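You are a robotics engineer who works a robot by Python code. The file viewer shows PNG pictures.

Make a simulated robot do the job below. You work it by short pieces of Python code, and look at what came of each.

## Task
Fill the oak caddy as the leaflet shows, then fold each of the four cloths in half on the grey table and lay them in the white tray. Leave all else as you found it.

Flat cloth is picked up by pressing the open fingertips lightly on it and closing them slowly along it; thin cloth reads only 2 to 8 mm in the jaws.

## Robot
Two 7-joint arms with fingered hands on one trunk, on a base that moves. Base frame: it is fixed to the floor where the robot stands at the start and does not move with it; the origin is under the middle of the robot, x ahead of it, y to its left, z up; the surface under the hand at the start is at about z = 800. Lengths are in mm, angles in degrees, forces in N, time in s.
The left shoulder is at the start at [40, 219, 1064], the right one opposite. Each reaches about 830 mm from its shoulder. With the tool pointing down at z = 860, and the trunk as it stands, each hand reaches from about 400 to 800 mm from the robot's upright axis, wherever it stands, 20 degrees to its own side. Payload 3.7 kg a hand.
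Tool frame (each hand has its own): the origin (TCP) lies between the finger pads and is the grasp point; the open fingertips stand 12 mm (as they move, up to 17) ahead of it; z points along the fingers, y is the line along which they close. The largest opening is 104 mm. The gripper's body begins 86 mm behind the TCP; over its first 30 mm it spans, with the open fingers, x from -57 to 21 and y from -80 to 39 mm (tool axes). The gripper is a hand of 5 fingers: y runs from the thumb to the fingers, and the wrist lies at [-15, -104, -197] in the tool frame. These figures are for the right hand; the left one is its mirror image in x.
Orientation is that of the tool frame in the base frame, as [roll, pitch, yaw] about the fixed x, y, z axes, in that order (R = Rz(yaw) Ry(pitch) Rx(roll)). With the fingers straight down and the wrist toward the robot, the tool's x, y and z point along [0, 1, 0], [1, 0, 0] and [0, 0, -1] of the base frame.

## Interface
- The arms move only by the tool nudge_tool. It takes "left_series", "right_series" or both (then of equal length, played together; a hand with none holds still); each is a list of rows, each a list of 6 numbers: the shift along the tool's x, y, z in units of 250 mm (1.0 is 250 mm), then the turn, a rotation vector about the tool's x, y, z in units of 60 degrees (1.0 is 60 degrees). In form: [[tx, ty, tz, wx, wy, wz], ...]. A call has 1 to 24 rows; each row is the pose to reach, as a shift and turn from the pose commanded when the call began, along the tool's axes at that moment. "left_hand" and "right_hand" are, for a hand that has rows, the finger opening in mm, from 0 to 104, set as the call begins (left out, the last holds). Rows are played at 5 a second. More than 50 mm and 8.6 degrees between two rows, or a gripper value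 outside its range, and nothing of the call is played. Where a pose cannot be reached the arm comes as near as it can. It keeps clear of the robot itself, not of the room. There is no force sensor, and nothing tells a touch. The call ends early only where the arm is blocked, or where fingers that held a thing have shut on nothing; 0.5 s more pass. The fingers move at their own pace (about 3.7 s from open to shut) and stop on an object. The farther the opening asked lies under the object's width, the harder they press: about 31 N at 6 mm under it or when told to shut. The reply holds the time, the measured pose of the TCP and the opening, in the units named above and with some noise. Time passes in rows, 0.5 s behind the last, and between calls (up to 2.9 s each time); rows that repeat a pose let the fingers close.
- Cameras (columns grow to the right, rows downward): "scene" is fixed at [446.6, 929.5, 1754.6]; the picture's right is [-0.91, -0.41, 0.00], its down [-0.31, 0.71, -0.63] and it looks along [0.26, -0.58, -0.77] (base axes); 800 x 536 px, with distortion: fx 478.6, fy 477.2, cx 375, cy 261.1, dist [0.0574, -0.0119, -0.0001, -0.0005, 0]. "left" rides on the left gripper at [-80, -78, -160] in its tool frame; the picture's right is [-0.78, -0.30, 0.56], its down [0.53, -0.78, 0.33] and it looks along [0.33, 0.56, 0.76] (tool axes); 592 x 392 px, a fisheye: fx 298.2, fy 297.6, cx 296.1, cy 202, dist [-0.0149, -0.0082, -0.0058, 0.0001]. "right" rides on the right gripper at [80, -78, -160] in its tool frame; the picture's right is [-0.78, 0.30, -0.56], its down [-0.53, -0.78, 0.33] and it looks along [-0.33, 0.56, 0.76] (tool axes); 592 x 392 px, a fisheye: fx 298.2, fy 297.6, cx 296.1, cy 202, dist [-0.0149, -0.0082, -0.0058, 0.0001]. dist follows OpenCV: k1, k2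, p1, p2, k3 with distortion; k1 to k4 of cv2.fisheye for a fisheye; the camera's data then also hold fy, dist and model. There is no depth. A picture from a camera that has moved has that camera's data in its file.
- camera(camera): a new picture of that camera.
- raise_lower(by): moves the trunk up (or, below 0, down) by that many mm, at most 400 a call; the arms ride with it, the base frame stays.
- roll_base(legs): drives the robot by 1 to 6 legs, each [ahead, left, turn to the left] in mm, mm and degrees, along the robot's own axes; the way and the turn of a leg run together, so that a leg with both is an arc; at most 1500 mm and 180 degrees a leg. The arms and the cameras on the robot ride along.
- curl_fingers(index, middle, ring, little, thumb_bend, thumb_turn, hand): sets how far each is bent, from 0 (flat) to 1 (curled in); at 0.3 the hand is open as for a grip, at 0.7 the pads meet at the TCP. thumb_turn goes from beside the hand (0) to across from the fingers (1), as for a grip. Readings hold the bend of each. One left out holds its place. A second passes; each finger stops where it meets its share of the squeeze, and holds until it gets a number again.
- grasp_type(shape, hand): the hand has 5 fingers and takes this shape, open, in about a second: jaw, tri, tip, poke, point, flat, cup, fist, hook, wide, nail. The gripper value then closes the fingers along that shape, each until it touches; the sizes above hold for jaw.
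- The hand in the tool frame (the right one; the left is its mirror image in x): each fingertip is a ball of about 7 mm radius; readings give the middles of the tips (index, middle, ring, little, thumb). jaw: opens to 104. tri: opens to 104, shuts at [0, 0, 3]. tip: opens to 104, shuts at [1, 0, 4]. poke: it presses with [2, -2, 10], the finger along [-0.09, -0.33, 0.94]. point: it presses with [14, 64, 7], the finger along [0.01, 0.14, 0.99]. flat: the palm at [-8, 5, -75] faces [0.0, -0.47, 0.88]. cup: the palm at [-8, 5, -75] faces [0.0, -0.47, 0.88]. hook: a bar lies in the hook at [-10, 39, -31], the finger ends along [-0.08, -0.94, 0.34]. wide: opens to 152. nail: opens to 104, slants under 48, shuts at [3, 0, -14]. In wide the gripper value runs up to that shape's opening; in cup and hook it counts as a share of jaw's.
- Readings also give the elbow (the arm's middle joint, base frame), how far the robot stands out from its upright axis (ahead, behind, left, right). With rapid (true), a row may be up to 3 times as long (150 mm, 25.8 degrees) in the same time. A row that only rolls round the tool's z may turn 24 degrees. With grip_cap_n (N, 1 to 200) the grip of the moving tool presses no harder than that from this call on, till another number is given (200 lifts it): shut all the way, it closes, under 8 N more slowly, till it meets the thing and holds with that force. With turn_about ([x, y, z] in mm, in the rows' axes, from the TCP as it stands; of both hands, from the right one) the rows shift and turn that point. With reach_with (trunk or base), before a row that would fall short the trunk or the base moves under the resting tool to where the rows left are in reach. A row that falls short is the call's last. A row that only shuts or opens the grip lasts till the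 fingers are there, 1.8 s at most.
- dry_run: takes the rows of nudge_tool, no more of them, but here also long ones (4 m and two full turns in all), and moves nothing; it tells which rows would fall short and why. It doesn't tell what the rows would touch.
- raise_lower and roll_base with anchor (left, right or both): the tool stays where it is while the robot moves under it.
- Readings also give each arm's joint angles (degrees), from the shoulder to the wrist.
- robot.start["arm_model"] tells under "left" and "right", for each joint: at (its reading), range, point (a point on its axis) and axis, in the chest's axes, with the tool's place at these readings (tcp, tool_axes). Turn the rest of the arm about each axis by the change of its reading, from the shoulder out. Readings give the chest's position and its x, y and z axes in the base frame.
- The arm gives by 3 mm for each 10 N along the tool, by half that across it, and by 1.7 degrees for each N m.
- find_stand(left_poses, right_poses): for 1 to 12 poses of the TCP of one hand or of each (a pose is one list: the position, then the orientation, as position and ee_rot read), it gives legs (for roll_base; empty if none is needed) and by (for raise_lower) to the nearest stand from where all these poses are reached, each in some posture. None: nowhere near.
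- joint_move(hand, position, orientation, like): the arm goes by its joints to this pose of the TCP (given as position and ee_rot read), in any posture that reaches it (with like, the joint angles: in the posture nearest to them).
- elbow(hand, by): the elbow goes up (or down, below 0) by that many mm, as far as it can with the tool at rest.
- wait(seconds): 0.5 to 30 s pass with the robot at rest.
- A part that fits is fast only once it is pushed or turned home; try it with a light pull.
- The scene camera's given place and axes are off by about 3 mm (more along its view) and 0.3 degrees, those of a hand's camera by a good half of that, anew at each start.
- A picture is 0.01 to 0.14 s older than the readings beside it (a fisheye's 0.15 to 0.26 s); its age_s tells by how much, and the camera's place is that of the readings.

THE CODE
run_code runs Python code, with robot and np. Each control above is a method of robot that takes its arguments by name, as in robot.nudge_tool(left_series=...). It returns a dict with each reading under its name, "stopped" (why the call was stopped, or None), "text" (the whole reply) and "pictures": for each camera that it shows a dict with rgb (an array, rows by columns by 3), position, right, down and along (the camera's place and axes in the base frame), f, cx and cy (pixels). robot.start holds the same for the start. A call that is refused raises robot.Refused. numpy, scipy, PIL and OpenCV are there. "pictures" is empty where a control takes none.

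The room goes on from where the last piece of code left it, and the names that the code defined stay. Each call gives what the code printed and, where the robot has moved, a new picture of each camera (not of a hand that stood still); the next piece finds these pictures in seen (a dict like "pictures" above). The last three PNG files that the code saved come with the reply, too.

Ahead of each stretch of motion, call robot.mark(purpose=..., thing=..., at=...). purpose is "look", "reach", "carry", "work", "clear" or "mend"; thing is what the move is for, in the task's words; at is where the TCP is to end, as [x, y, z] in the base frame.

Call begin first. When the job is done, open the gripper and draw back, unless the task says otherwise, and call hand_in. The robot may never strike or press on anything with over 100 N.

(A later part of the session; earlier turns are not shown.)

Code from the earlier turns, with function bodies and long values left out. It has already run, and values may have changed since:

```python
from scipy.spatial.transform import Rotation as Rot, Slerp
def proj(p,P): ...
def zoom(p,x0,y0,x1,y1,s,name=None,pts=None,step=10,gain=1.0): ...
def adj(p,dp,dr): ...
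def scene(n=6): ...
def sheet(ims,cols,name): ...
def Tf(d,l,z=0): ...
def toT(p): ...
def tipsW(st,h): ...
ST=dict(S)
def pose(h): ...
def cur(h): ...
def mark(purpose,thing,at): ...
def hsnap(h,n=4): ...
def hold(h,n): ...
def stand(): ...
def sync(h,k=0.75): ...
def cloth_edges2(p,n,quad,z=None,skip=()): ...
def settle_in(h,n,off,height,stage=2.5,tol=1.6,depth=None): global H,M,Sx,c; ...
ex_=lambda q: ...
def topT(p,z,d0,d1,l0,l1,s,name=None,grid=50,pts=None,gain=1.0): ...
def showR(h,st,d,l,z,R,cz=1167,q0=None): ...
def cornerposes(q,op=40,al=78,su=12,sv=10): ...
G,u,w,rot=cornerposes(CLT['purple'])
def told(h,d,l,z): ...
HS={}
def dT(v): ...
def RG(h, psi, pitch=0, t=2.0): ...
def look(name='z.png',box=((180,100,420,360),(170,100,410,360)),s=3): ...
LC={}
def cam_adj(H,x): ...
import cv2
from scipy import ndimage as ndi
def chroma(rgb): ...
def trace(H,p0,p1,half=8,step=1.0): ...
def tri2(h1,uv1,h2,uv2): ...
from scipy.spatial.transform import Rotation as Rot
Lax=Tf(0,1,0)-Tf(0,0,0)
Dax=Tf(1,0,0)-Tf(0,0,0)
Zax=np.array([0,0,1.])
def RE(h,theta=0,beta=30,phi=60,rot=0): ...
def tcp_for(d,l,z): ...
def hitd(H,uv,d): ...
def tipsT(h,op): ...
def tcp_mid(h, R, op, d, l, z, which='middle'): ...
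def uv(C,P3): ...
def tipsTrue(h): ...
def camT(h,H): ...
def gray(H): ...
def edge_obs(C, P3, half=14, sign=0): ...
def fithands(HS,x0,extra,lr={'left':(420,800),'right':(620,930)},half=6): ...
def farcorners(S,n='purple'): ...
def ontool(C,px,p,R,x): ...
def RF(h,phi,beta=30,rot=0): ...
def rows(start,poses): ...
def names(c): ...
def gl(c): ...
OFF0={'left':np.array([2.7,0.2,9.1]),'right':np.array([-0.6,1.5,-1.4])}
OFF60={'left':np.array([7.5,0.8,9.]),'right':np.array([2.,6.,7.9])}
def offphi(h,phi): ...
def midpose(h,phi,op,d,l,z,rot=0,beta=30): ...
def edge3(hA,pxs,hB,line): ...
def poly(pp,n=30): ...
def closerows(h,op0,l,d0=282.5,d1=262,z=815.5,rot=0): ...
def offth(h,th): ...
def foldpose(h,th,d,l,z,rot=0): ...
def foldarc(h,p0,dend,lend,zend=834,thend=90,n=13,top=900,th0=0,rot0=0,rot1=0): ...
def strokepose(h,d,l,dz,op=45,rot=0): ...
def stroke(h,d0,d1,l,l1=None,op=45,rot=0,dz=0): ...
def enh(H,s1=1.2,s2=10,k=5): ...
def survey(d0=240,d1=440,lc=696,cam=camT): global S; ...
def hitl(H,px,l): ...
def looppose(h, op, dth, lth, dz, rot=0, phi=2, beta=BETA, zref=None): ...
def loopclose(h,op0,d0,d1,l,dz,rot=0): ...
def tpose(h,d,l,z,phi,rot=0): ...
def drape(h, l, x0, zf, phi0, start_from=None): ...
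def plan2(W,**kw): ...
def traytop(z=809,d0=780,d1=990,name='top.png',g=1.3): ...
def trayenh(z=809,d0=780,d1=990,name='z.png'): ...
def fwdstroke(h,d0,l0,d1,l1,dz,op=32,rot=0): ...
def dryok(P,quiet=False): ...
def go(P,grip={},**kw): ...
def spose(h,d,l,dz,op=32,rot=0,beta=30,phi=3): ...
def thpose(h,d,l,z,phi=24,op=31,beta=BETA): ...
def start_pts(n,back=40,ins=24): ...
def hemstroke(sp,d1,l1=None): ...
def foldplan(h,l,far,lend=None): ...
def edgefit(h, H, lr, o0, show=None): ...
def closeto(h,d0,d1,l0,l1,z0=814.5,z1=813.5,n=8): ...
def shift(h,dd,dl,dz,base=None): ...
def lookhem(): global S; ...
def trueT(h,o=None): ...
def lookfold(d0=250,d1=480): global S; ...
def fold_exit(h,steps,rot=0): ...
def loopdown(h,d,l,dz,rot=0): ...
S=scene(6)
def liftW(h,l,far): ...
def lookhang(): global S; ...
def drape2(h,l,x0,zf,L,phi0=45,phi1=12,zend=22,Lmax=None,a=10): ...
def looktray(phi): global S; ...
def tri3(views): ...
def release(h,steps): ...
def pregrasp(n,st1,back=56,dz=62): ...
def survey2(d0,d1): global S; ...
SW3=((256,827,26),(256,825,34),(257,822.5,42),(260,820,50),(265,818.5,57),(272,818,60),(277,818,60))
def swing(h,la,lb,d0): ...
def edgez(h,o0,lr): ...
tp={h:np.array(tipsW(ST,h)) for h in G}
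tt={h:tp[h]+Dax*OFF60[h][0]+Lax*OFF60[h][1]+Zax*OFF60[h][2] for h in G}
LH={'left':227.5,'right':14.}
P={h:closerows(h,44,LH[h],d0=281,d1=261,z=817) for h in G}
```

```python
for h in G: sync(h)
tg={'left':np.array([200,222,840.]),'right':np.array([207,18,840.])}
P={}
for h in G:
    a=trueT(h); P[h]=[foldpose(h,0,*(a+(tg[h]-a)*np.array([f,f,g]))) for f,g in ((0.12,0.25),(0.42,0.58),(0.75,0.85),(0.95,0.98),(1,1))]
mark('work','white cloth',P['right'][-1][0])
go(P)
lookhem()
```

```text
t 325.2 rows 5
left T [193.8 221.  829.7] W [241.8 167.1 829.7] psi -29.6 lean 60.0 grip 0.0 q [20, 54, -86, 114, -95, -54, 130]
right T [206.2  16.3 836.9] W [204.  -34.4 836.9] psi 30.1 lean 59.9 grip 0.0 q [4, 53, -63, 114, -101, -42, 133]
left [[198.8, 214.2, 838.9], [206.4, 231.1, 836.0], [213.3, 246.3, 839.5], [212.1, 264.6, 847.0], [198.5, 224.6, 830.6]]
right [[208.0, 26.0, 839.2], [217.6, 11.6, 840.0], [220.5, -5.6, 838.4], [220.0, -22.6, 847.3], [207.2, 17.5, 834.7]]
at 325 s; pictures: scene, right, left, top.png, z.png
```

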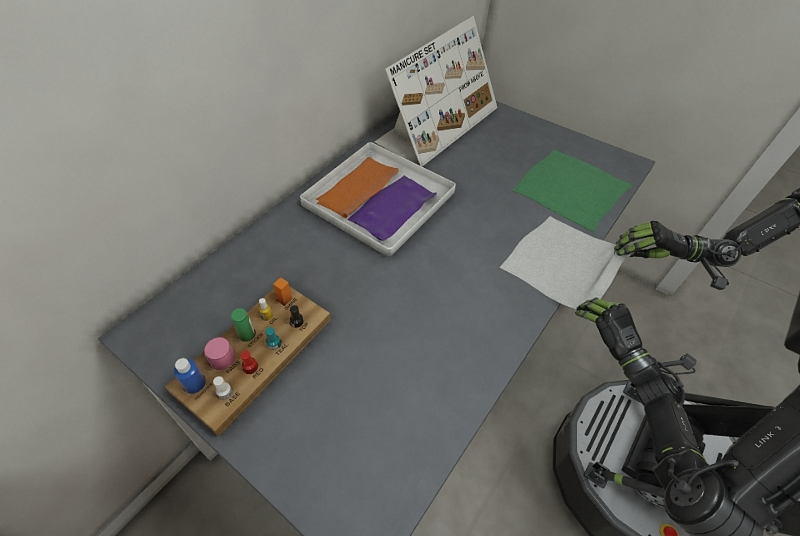

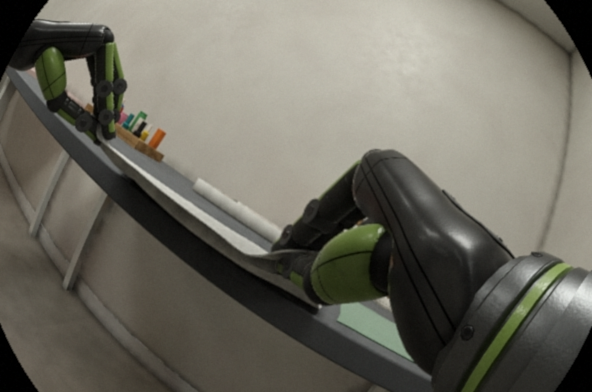

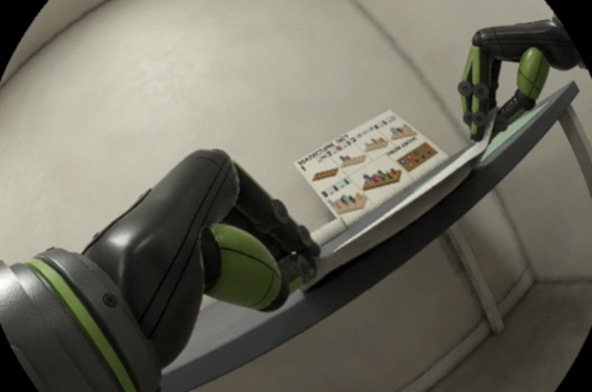

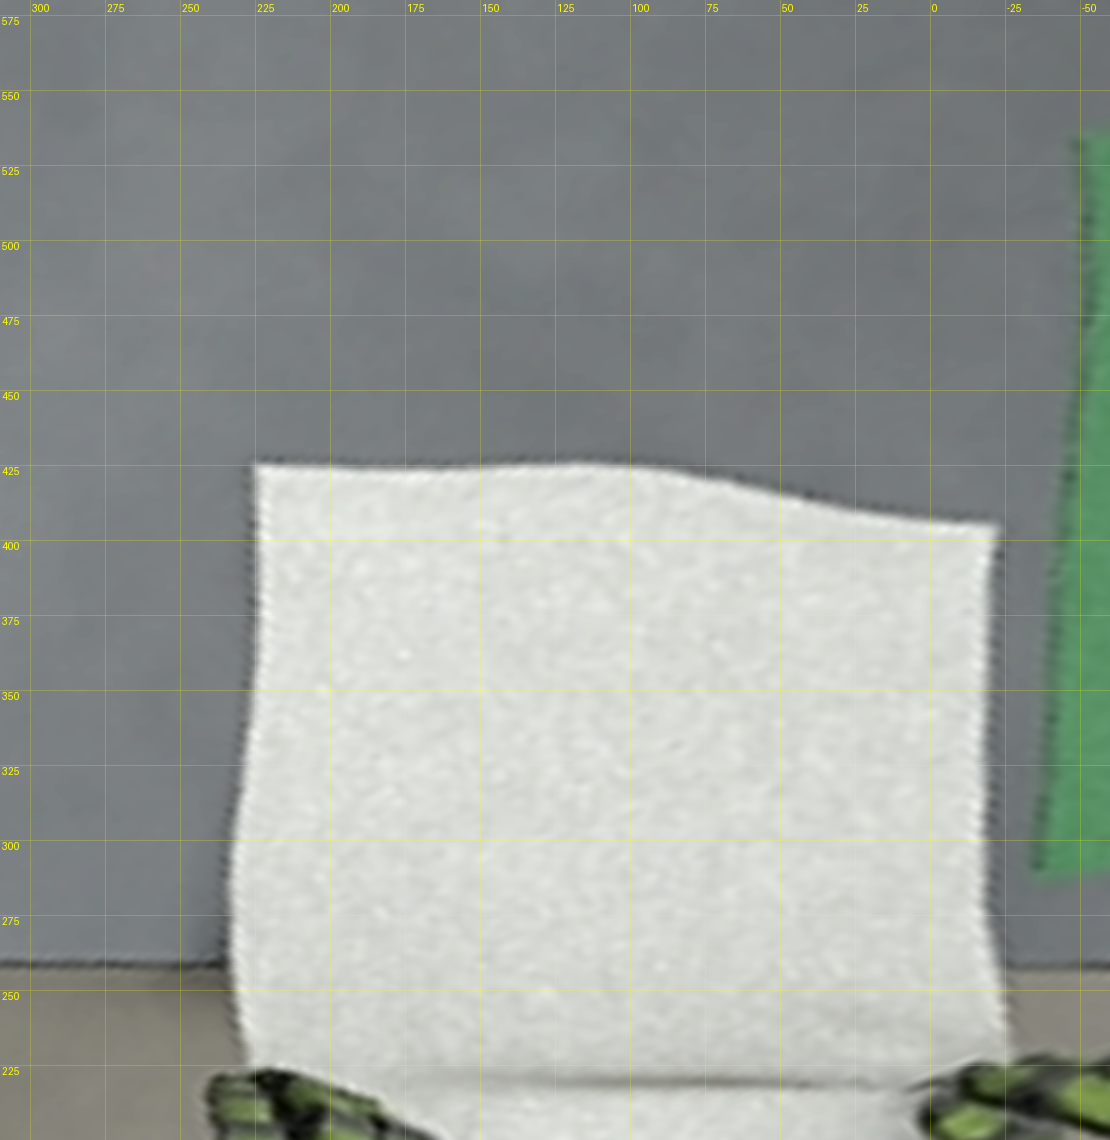

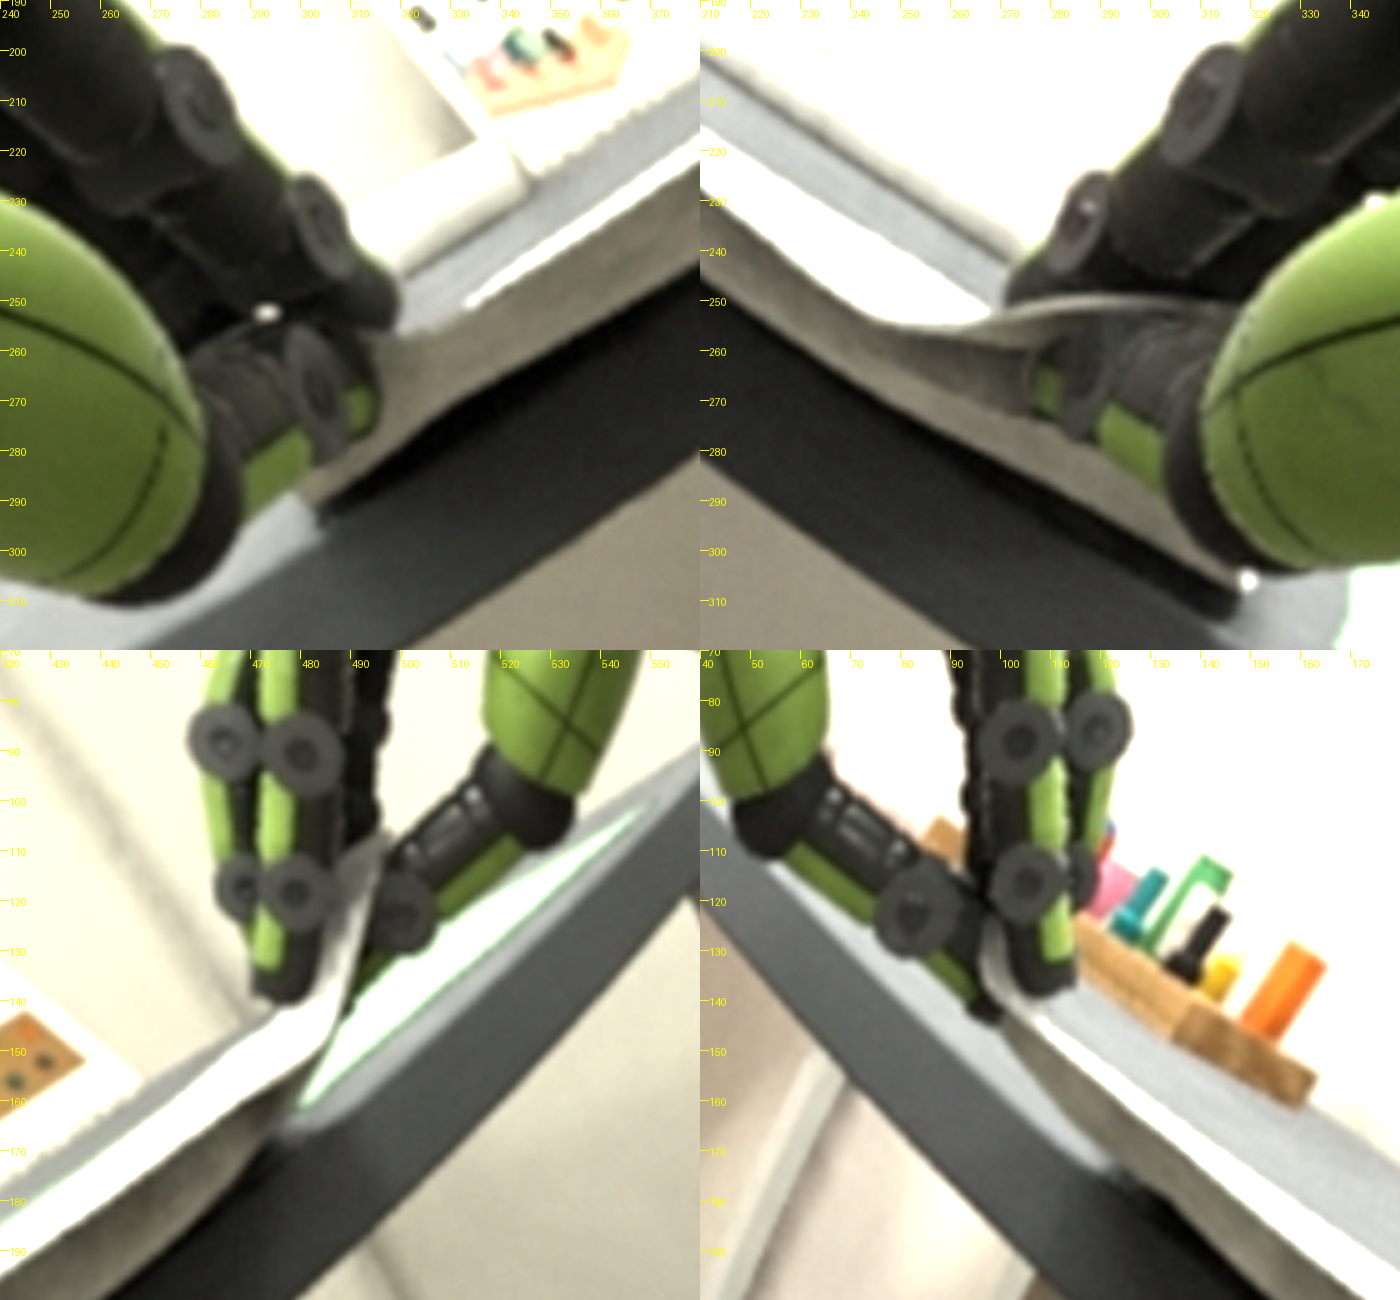

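```python
P={'left':foldarc('left',trueT('left'),398,206,top=903,rot1=4),'right':foldarc('right',trueT('right'),354,6,top=885,rot1=4)}
print([round(float(np.linalg.norm(a[0]-b[0])),1) for a,b in zip(P['left'],P['right'])])
mark('work','white cloth',P['right'][-1][0])
go(P)
OFF=dict(OFF0)
def lookfold(d0=250,d1=480,g=1.15):
    global S
    lc=int(stand()[1])
    S=scene(6); topT(S,806,d0,d1+20,lc-185,lc+185,3,'top.png',grid=25,gain=1.2)
    for h in G: hsnap(h,1); HS[h]=hsnap(h,4); LC[h]=camT(h,HS[h])
    sheet([zoom(HS['left'],230,180,370,310,5,gain=1.4),zoom(HS['right'],220,180,360,310,5,gain=1.4),zoom(HS['left'],420,70,560,200,5,gain=1.4),zoom(HS['right'],30,70,170,200,5,gain=1.4)],2,'z.png')
    sheet([topT(LC['left'],806,270,460,lc-40,lc+140,4,None,grid=25,gain=g),topT(LC['right'],806,270,460,lc-170,lc+10,4,None,grid=25,gain=g)],2,'t2.png')
    for h in G: print(h,np.round([toT(p)+OFF[h] for p in tipsW(ST,h)],1).tolist())
lookfold()
```

```text
[205.7, 205.2, 204.7, 204.4, 204.1, 204.1, 204.3, 204.7, 205.1, 205.4, 205.6, 205.6, 205.5]
t 328.5 rows 13
left T [395.3 204.6 827.5] W [433.2 102.1 827.5] psi -12.6 lean 41.8 grip 0.0 q [75, 26, -94, 56, 110, -53, 25]
right T [355.2   4.2 836.2] W [345.5 -82.5 836.2] psi 20.3 lean 41.6 grip 0.0 q [74, 34, -90, 67, 108, -57, 20]
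left [[397.5, 196.3, 834.3], [394.0, 214.4, 826.0], [396.0, 229.2, 820.4], [402.4, 247.9, 821.5], [391.1, 206.9, 835.9]]
right [[354.5, 15.1, 833.2], [354.6, -1.0, 822.9], [354.5, -18.8, 821.4], [364.6, -35.2, 821.9], [351.3, 5.1, 833.0]]
at 328 s; pictures: scene, right, left, top.png, z.png, t2.png
```

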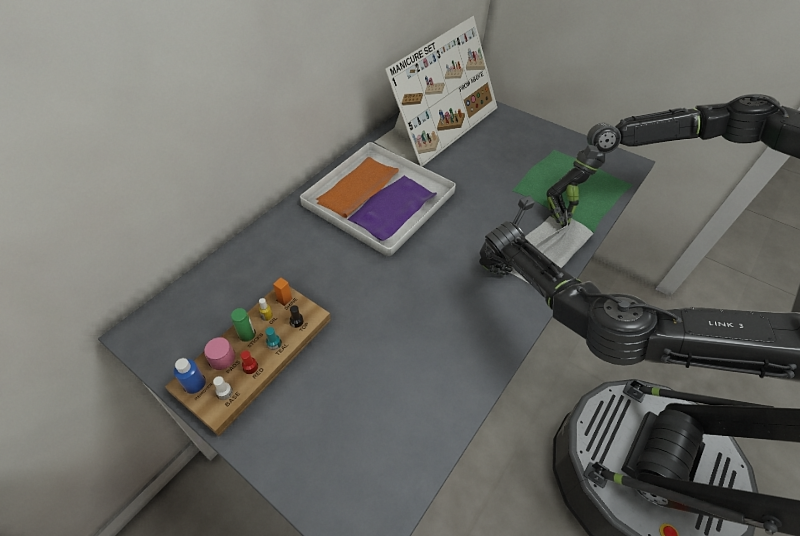

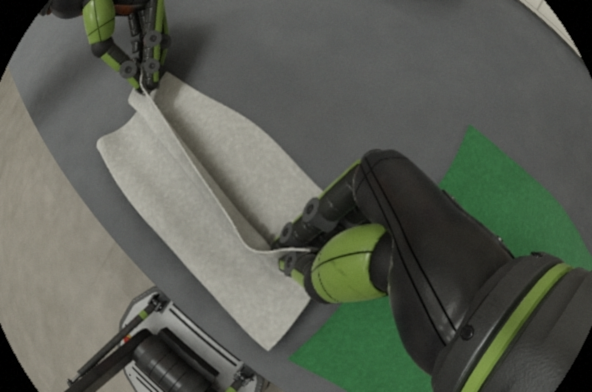

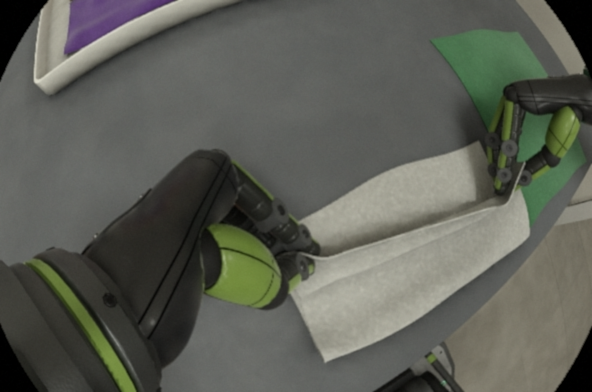

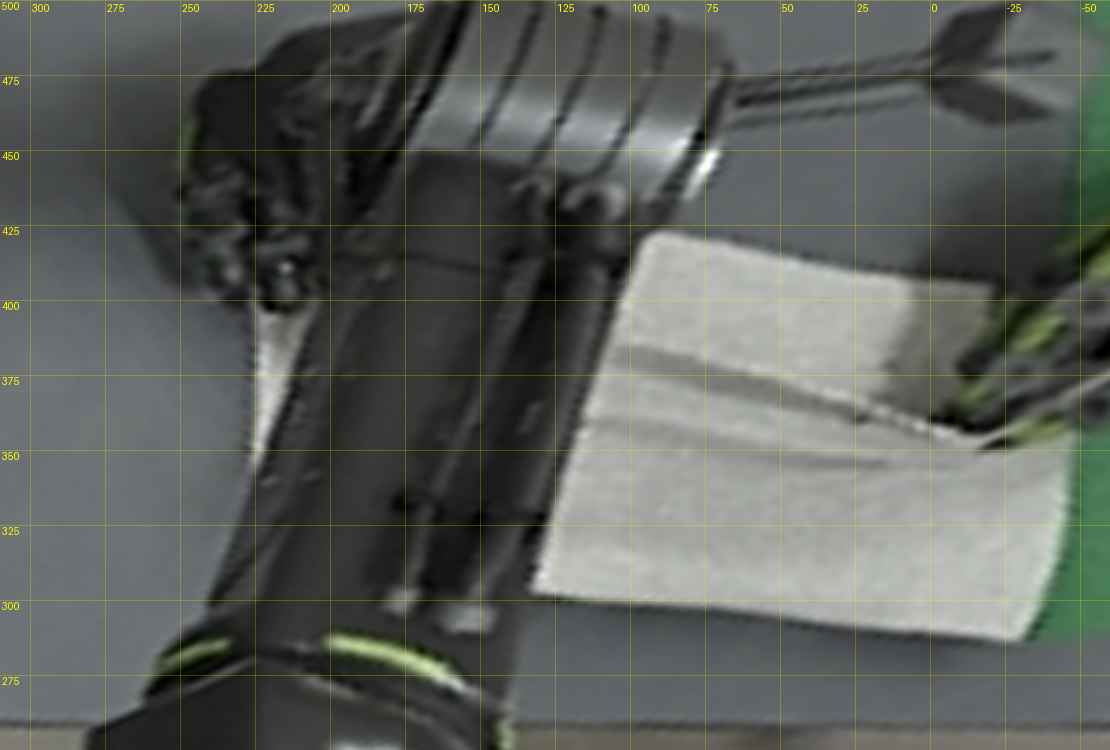

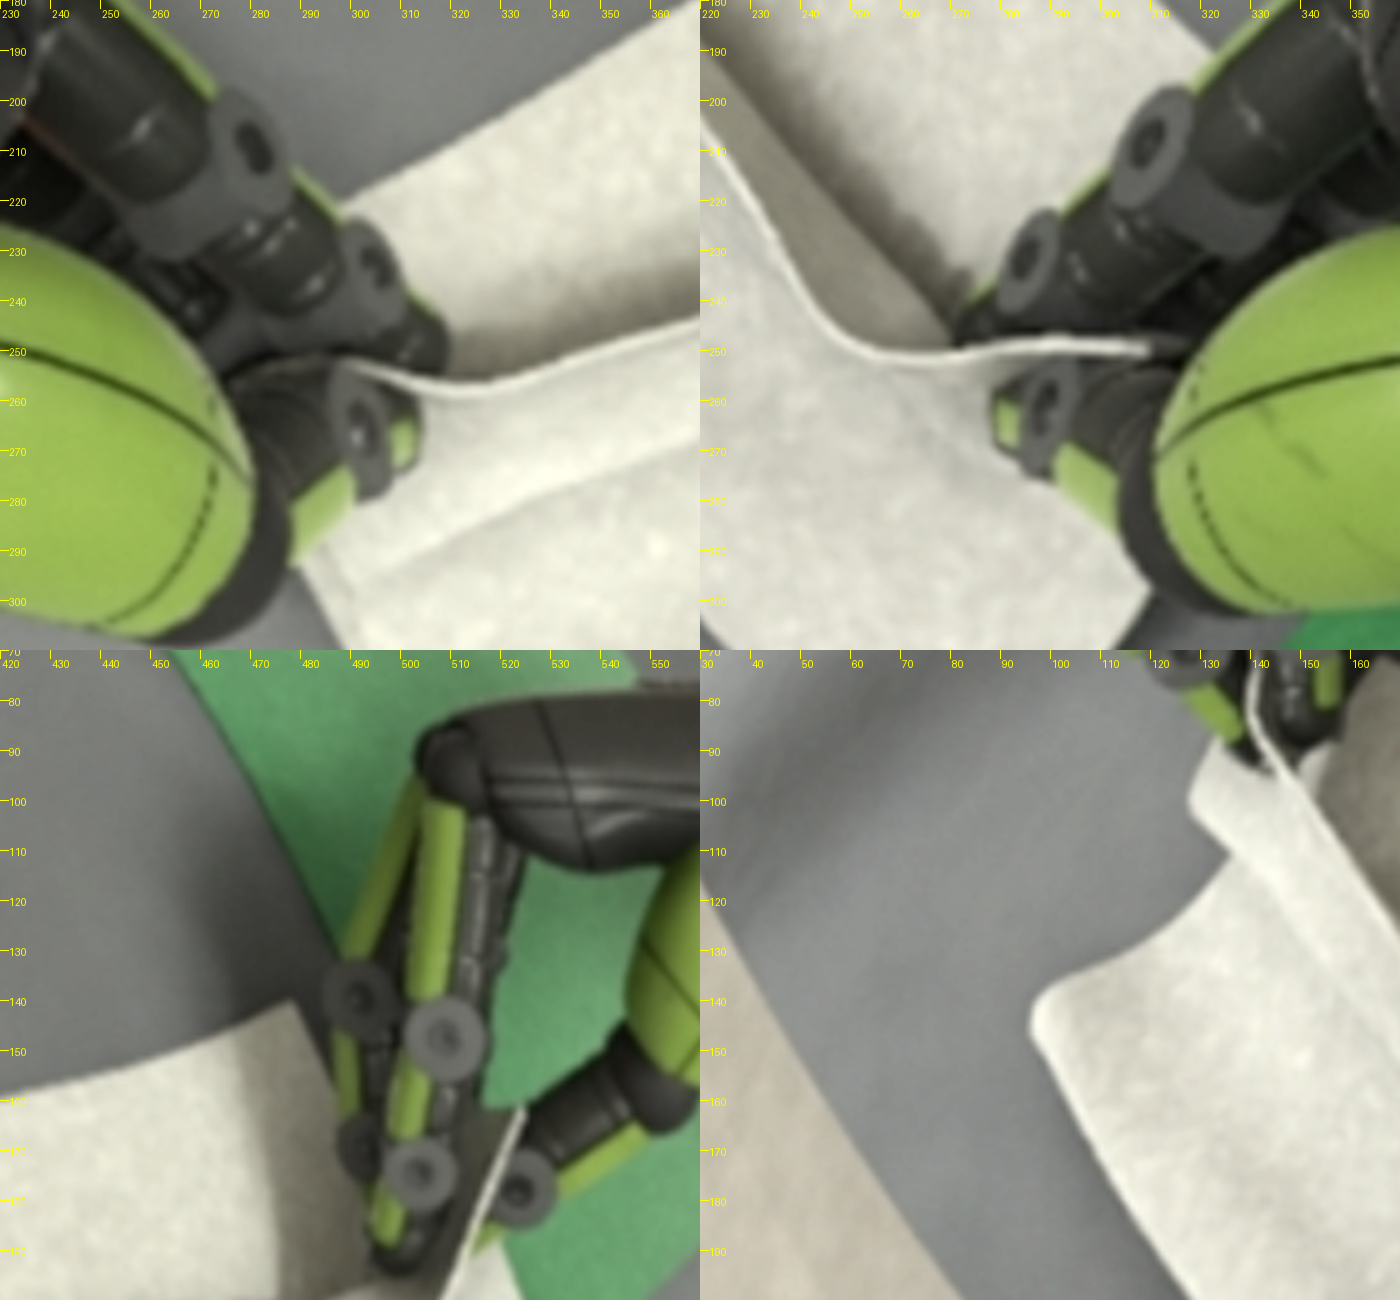

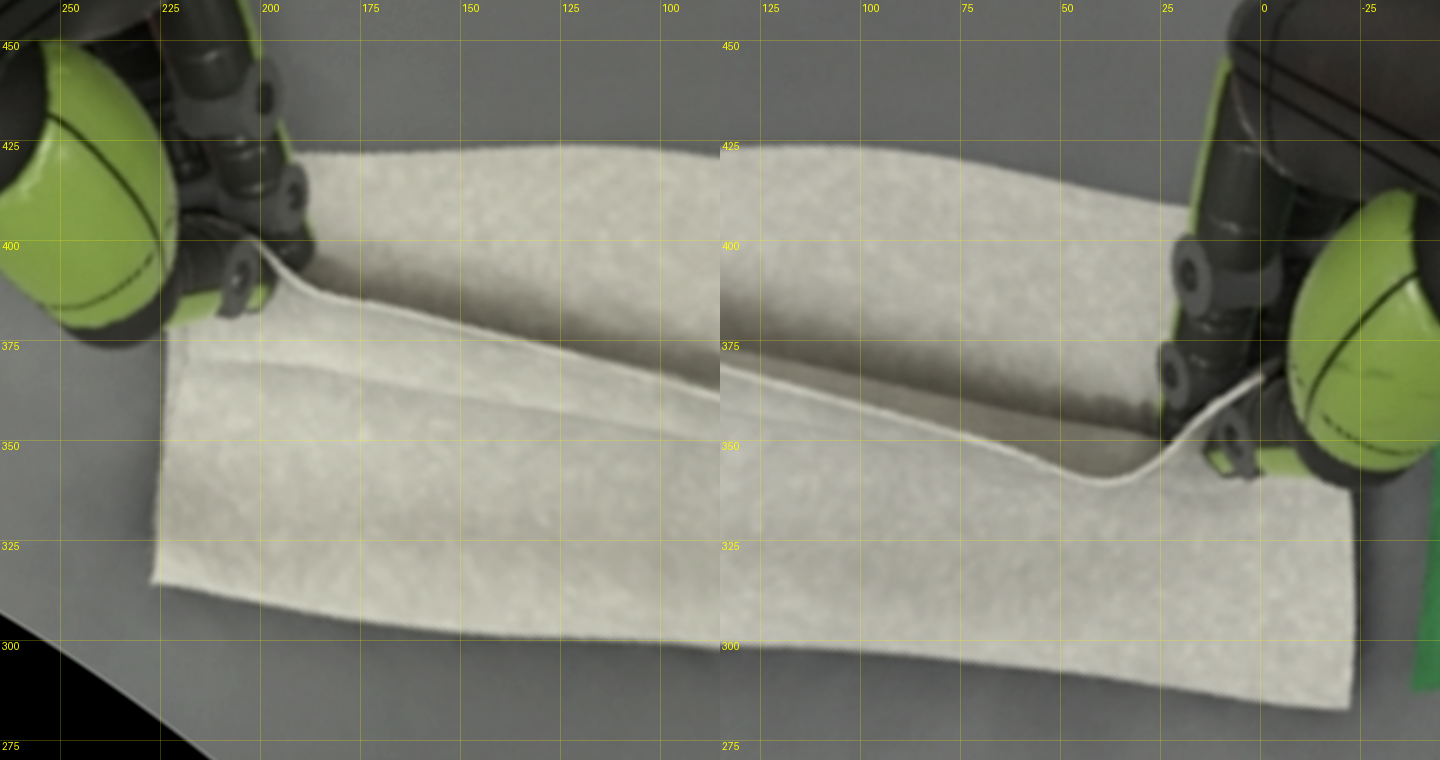

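```python
EXR=((0,1,0),(2,2,0),(8,3,0),(18,3,0),(30,3,0),(42,5,0),(52,10,-3),(58,22,-9),(57,38,-16))
EXL=((0,0,0),(0,1,0),(2,2,0),(5,2,0),(9,3,0),(14,5,-2),(19,10,-5),(22,22,-11),(21,38,-17))
P={'left':fold_exit('left',EXL,4),'right':fold_exit('right',EXR,4)}
mark('work','white cloth',P['right'][-1][0])
go(P,{'left':22,'right':22})
lookfold()
```

```text
t 330.7 rows 9
left T [416.6 205.6 865.3] W [454.1  97.9 865.3] psi -10.8 lean 30.3 grip 21.3 q [81, 33, -99, 72, 96, -36, 36]
right T [412.5   4.4 874.2] W [401.2 -96.2 874.2] psi 18.8 lean 30.7 grip 22.5 q [77, 35, -89, 68, 104, -47, 17]
left [[436.1, 195.1, 869.0], [437.3, 210.0, 861.1], [438.9, 226.5, 854.6], [444.7, 245.1, 857.7], [400.3, 208.2, 871.8]]
right [[426.4, 18.5, 869.1], [429.7, 3.1, 860.7], [433.5, -11.9, 855.0], [444.0, -29.1, 859.2], [393.7, 1.6, 873.5]]
at 331 s; pictures: scene, right, left, top.png, z.png, t2.png
```

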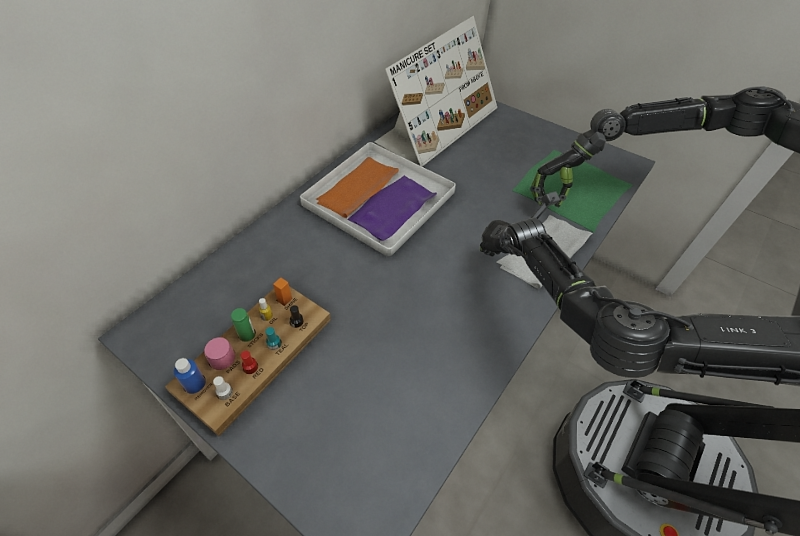

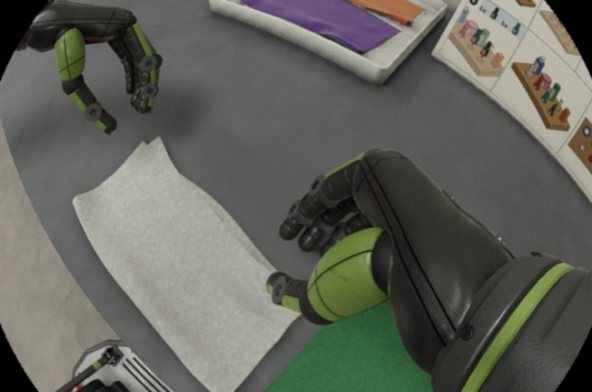

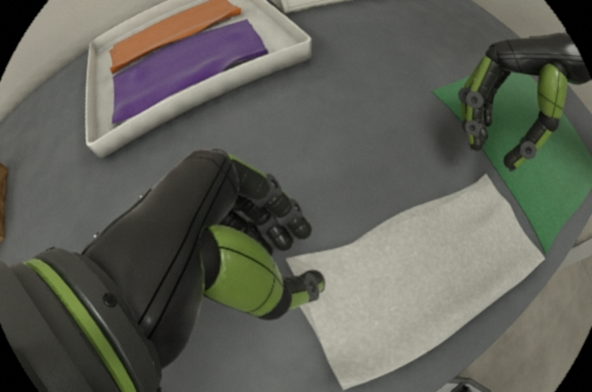

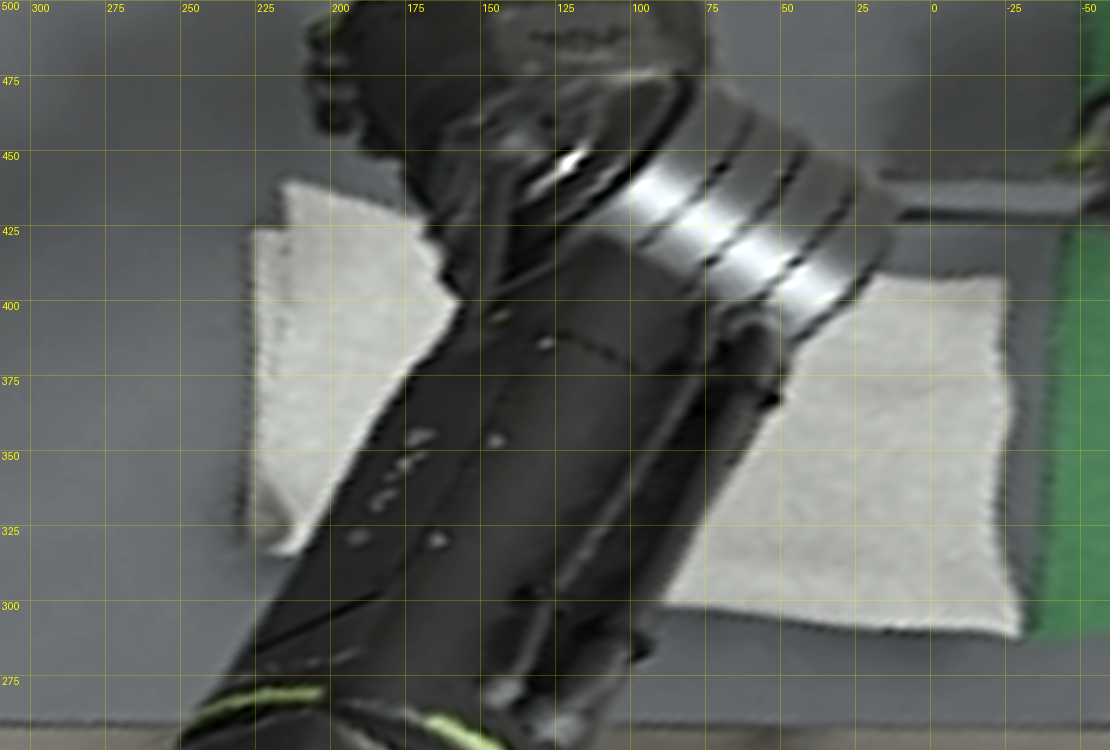

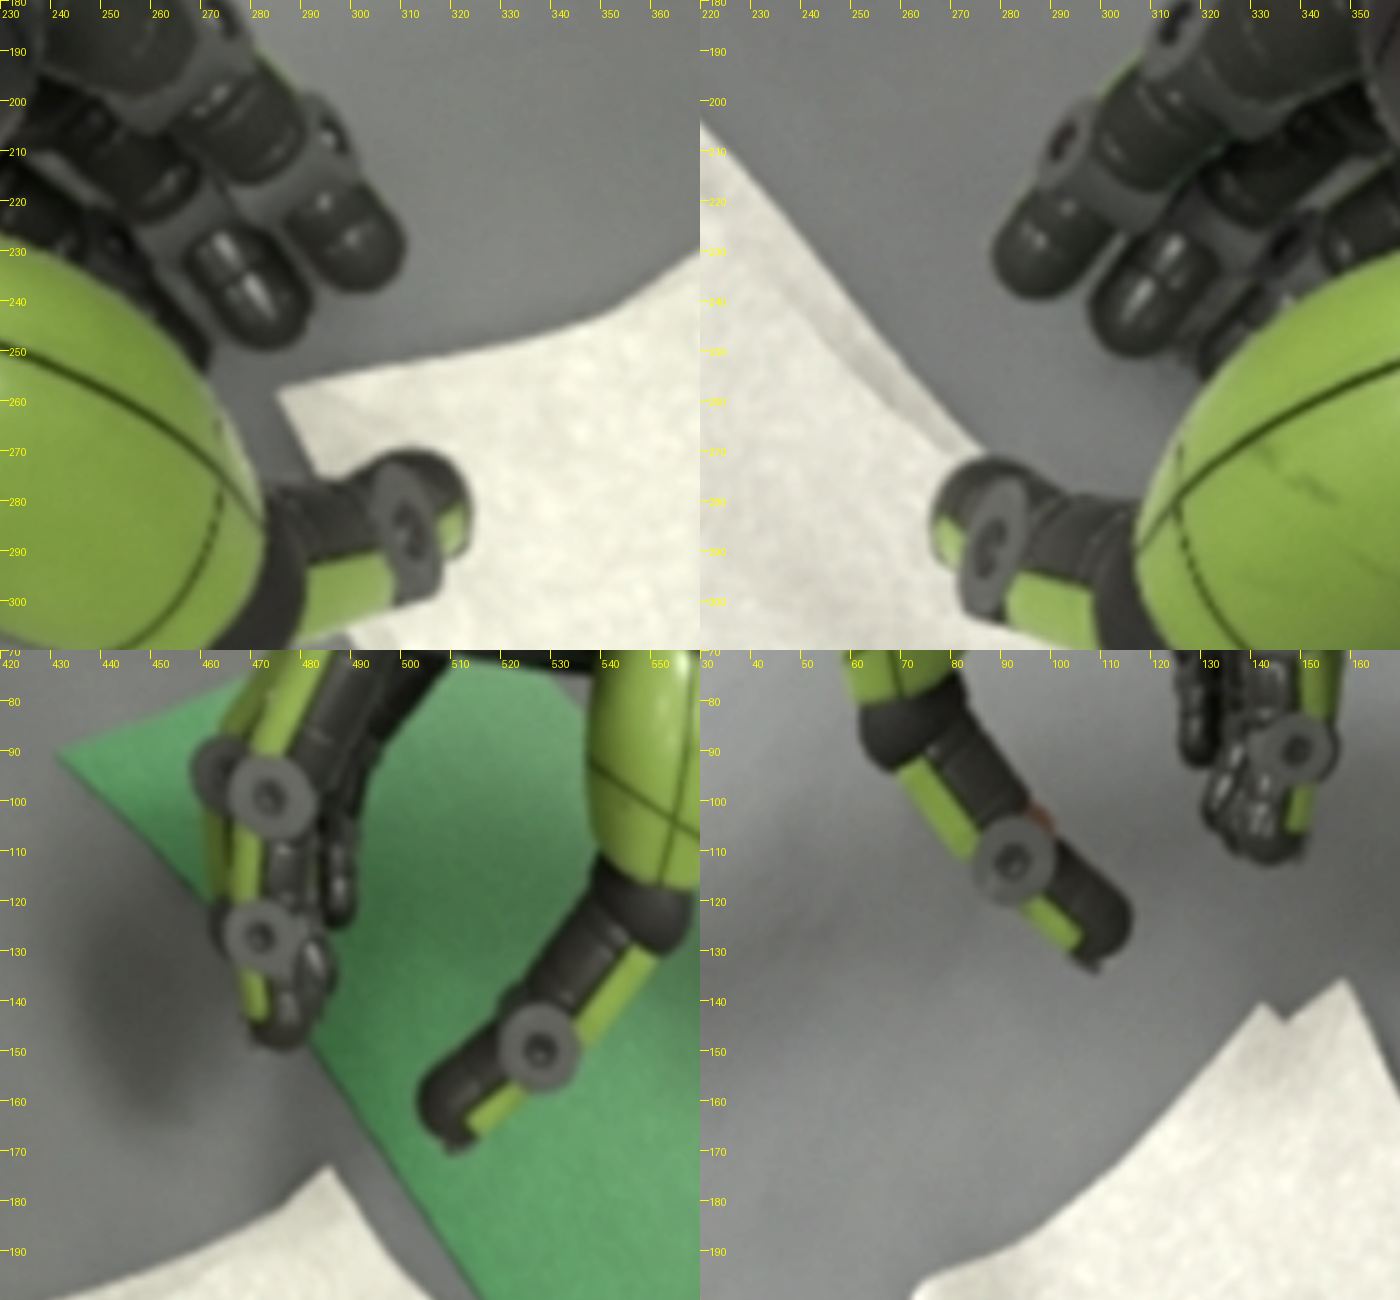

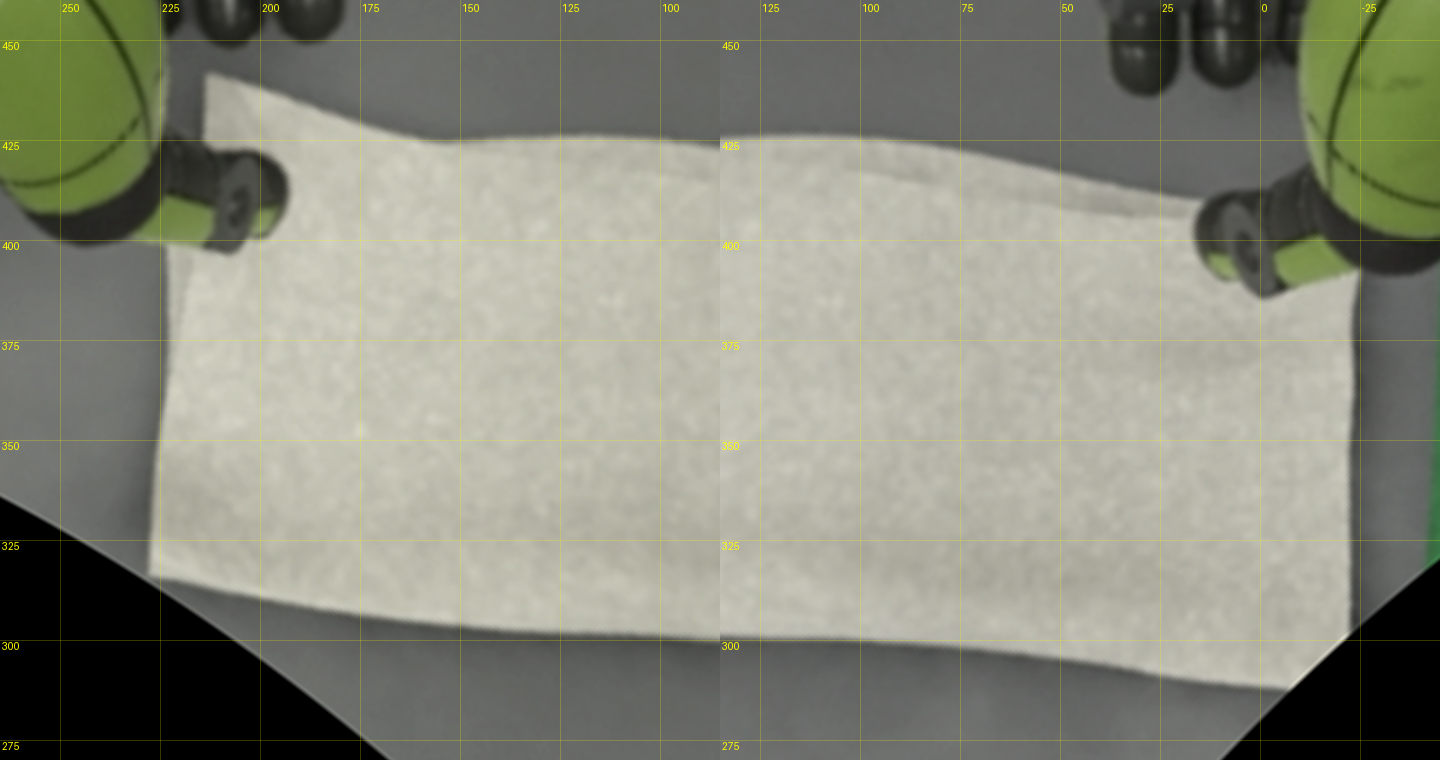

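```python
for h in G: sync(h,0.5)
LP={'left':(300.5,208.,1.0),'right':(275.5,-3.,1.8)}; rot=5
W={}
for h in G:
    d,l,dz=LP[h]; hv=looppose(h,45,d,l,dz+34,rot)
    W[h]=[(0.5*(cur(h)[0]+hv[0])+Zax*8,Slerp([0,1],Rot.from_matrix([cur(h)[1],hv[1]]))(0.6).as_matrix()),hv,looppose(h,45,d,l,dz+9,rot)]
P=plan2(W,v=36,rnd=14)
P={h:P[h]+[looppose(h,45,*LP[h][:2],LP[h][2]+3,rot),looppose(h,45,*LP[h],rot)] for h in G}
for h in G: print([np.round(toT(p)).astype(int).tolist() for p,R in P[h]])
mark('reach','white cloth',P['right'][-1][0])
go(P,{'left':45,'right':45})
print({h:np.round(toT(pose(h)[0])-toT(cur(h)[0]),1) for h in G})
def lookloop():
    global S
    lc=int(stand()[1]); S=scene(6); topT(S,806,250,500,lc-185,lc+185,3,'top.png',grid=25,gain=1.2)
    for h in G: hsnap(h,1); HS[h]=hsnap(h,4); LC[h]=camT(h,HS[h])
    sheet([zoom(HS['left'],240,190,380,320,5,gain=1.5),zoom(HS['right'],210,190,350,320,5,gain=1.5),zoom(HS['left'],420,0,560,130,5,gain=1.5),zoom(HS['right'],90,0,230,130,5,gain=1.5)],2,'z.png')
lookloop()
```

```text
[[409, 205, 865], [394, 204, 863], [379, 203, 862], [360, 202, 856], [337, 201, 846], [327, 200, 825], [327, 200, 817], [327, 200, 811], [327, 200, 808]]
[[403, 5, 873], [385, 5, 872], [366, 6, 870], [343, 7, 864], [316, 8, 854], [303, 8, 833], [303, 8, 824], [303, 8, 818], [303, 8, 815]]
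t 332.9 rows 9
left T [326.9 200.  808.5] W [365.8 114.3 808.5] psi -15.0 lean 1.8 grip 42.3 q [83, 32, -114, 103, 34, -52, 84]
right T [303.6   8.4 815.8] W [296.5 -65.8 815.8] psi 25.0 lean 2.1 grip 44.4 q [76, 44, -104, 109, 35, -48, 64]
{'left': array([ 0.3, -0.1,  0.9]), 'right': array([0.4, 0.3, 0.6])}
at 333 s; pictures: scene, right, left, top.png, z.png
```

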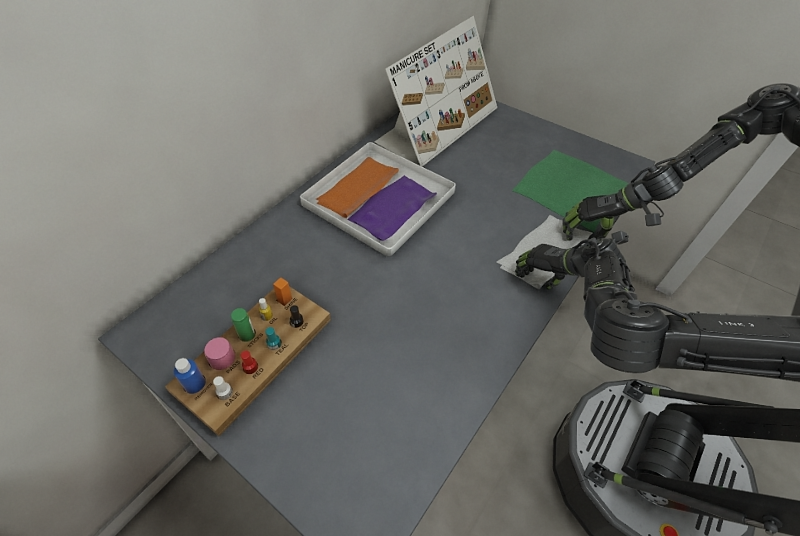

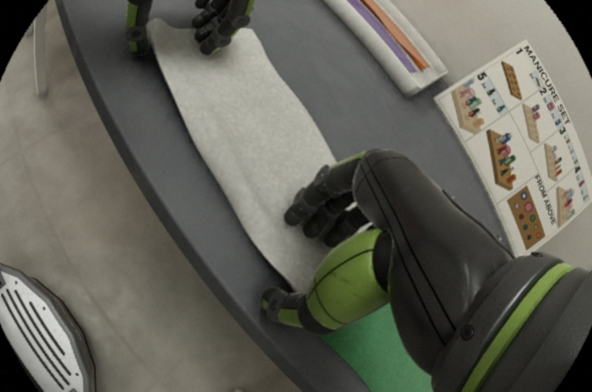

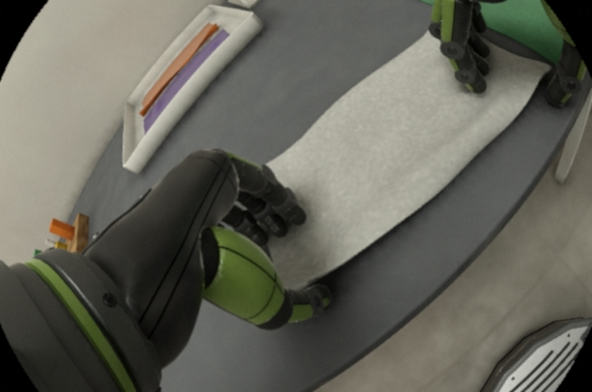

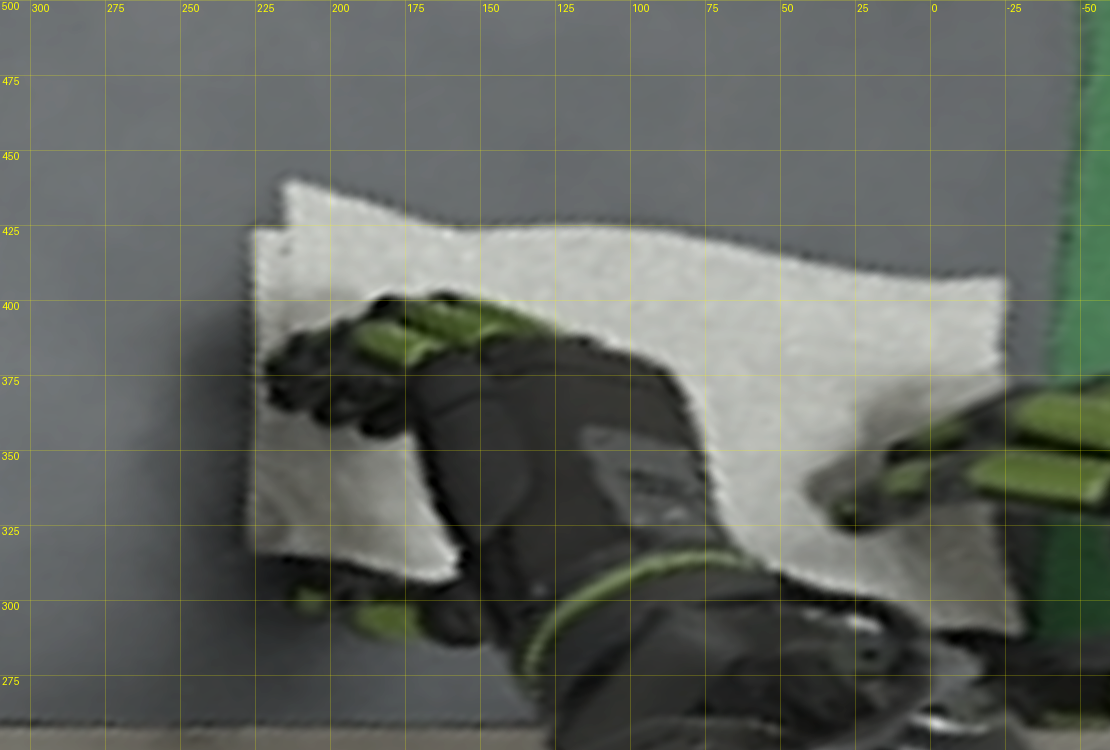

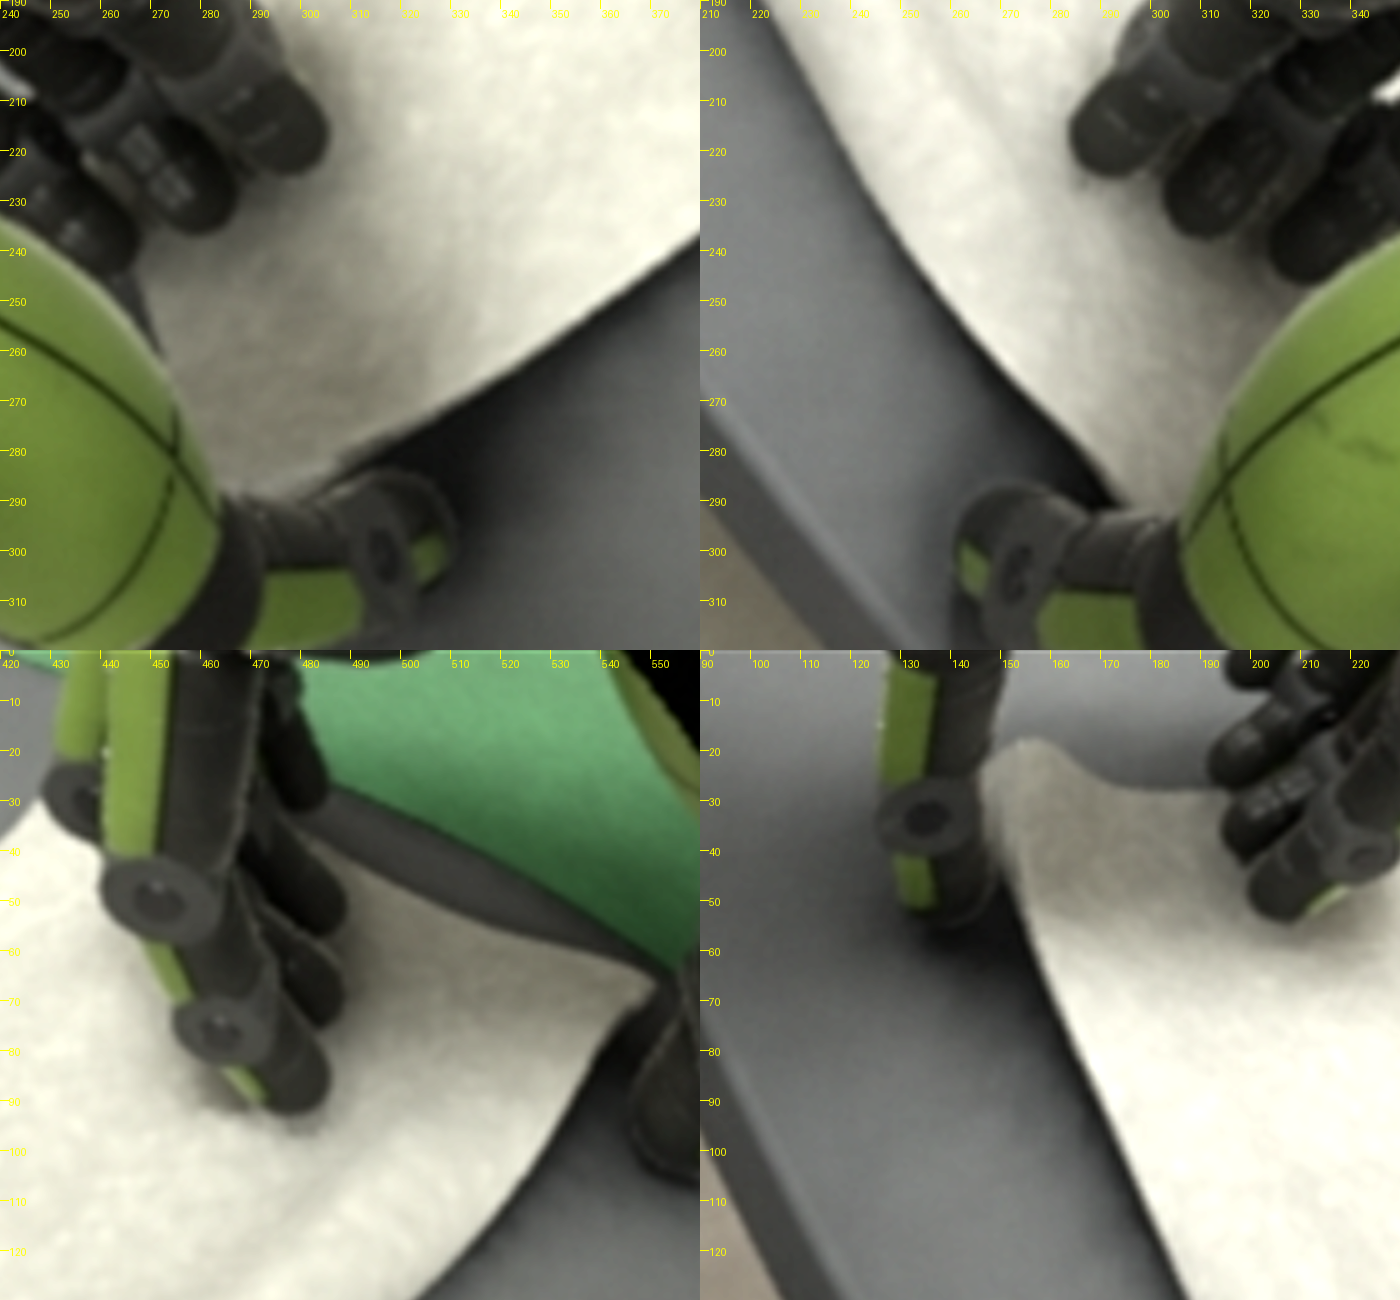

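```python
P={'left':loopclose('left',45,300.5,308.5,208,1.5,rot),'right':loopclose('right',45,275.5,286,-3,2.2,rot)}
go({h:P[h]+[P[h][-1]] for h in G},{'left':0,'right':0})
print({h:ST[h+'_fingertips'] for h in G})
lookloop()
```

```text
! left off by [ 0.1 -2.   2.5] 0.2 deg
t 335.3 rows 10
left T [313.6 203.9 810.6] W [353.8 121.4 810.6] psi -15.0 lean 2.0 grip 0.0 q [83, 34, -113, 106, 32, -54, 85]
right T [293.2  -0.4 816.7] W [284.3 -71.8 816.7] psi 25.0 lean 2.2 grip 1.8 q [75, 47, -104, 112, 34, -48, 64]
{'left': [[-6.7, 4.6, 4.9], [9.8, 5.2, 3.3], [27.8, -0.7, -0.1], [43.6, 0.4, -12.2], [0.9, -7.0, 3.3]], 'right': [[5.9, 13.2, 4.3], [-10.8, 16.1, 3.6], [-27.6, 3.7, 0.2], [-43.4, 5.9, -11.6], [1.3, -2.7, 2.8]]}
at 336 s; pictures: scene, right, left, top.png, z.png
```

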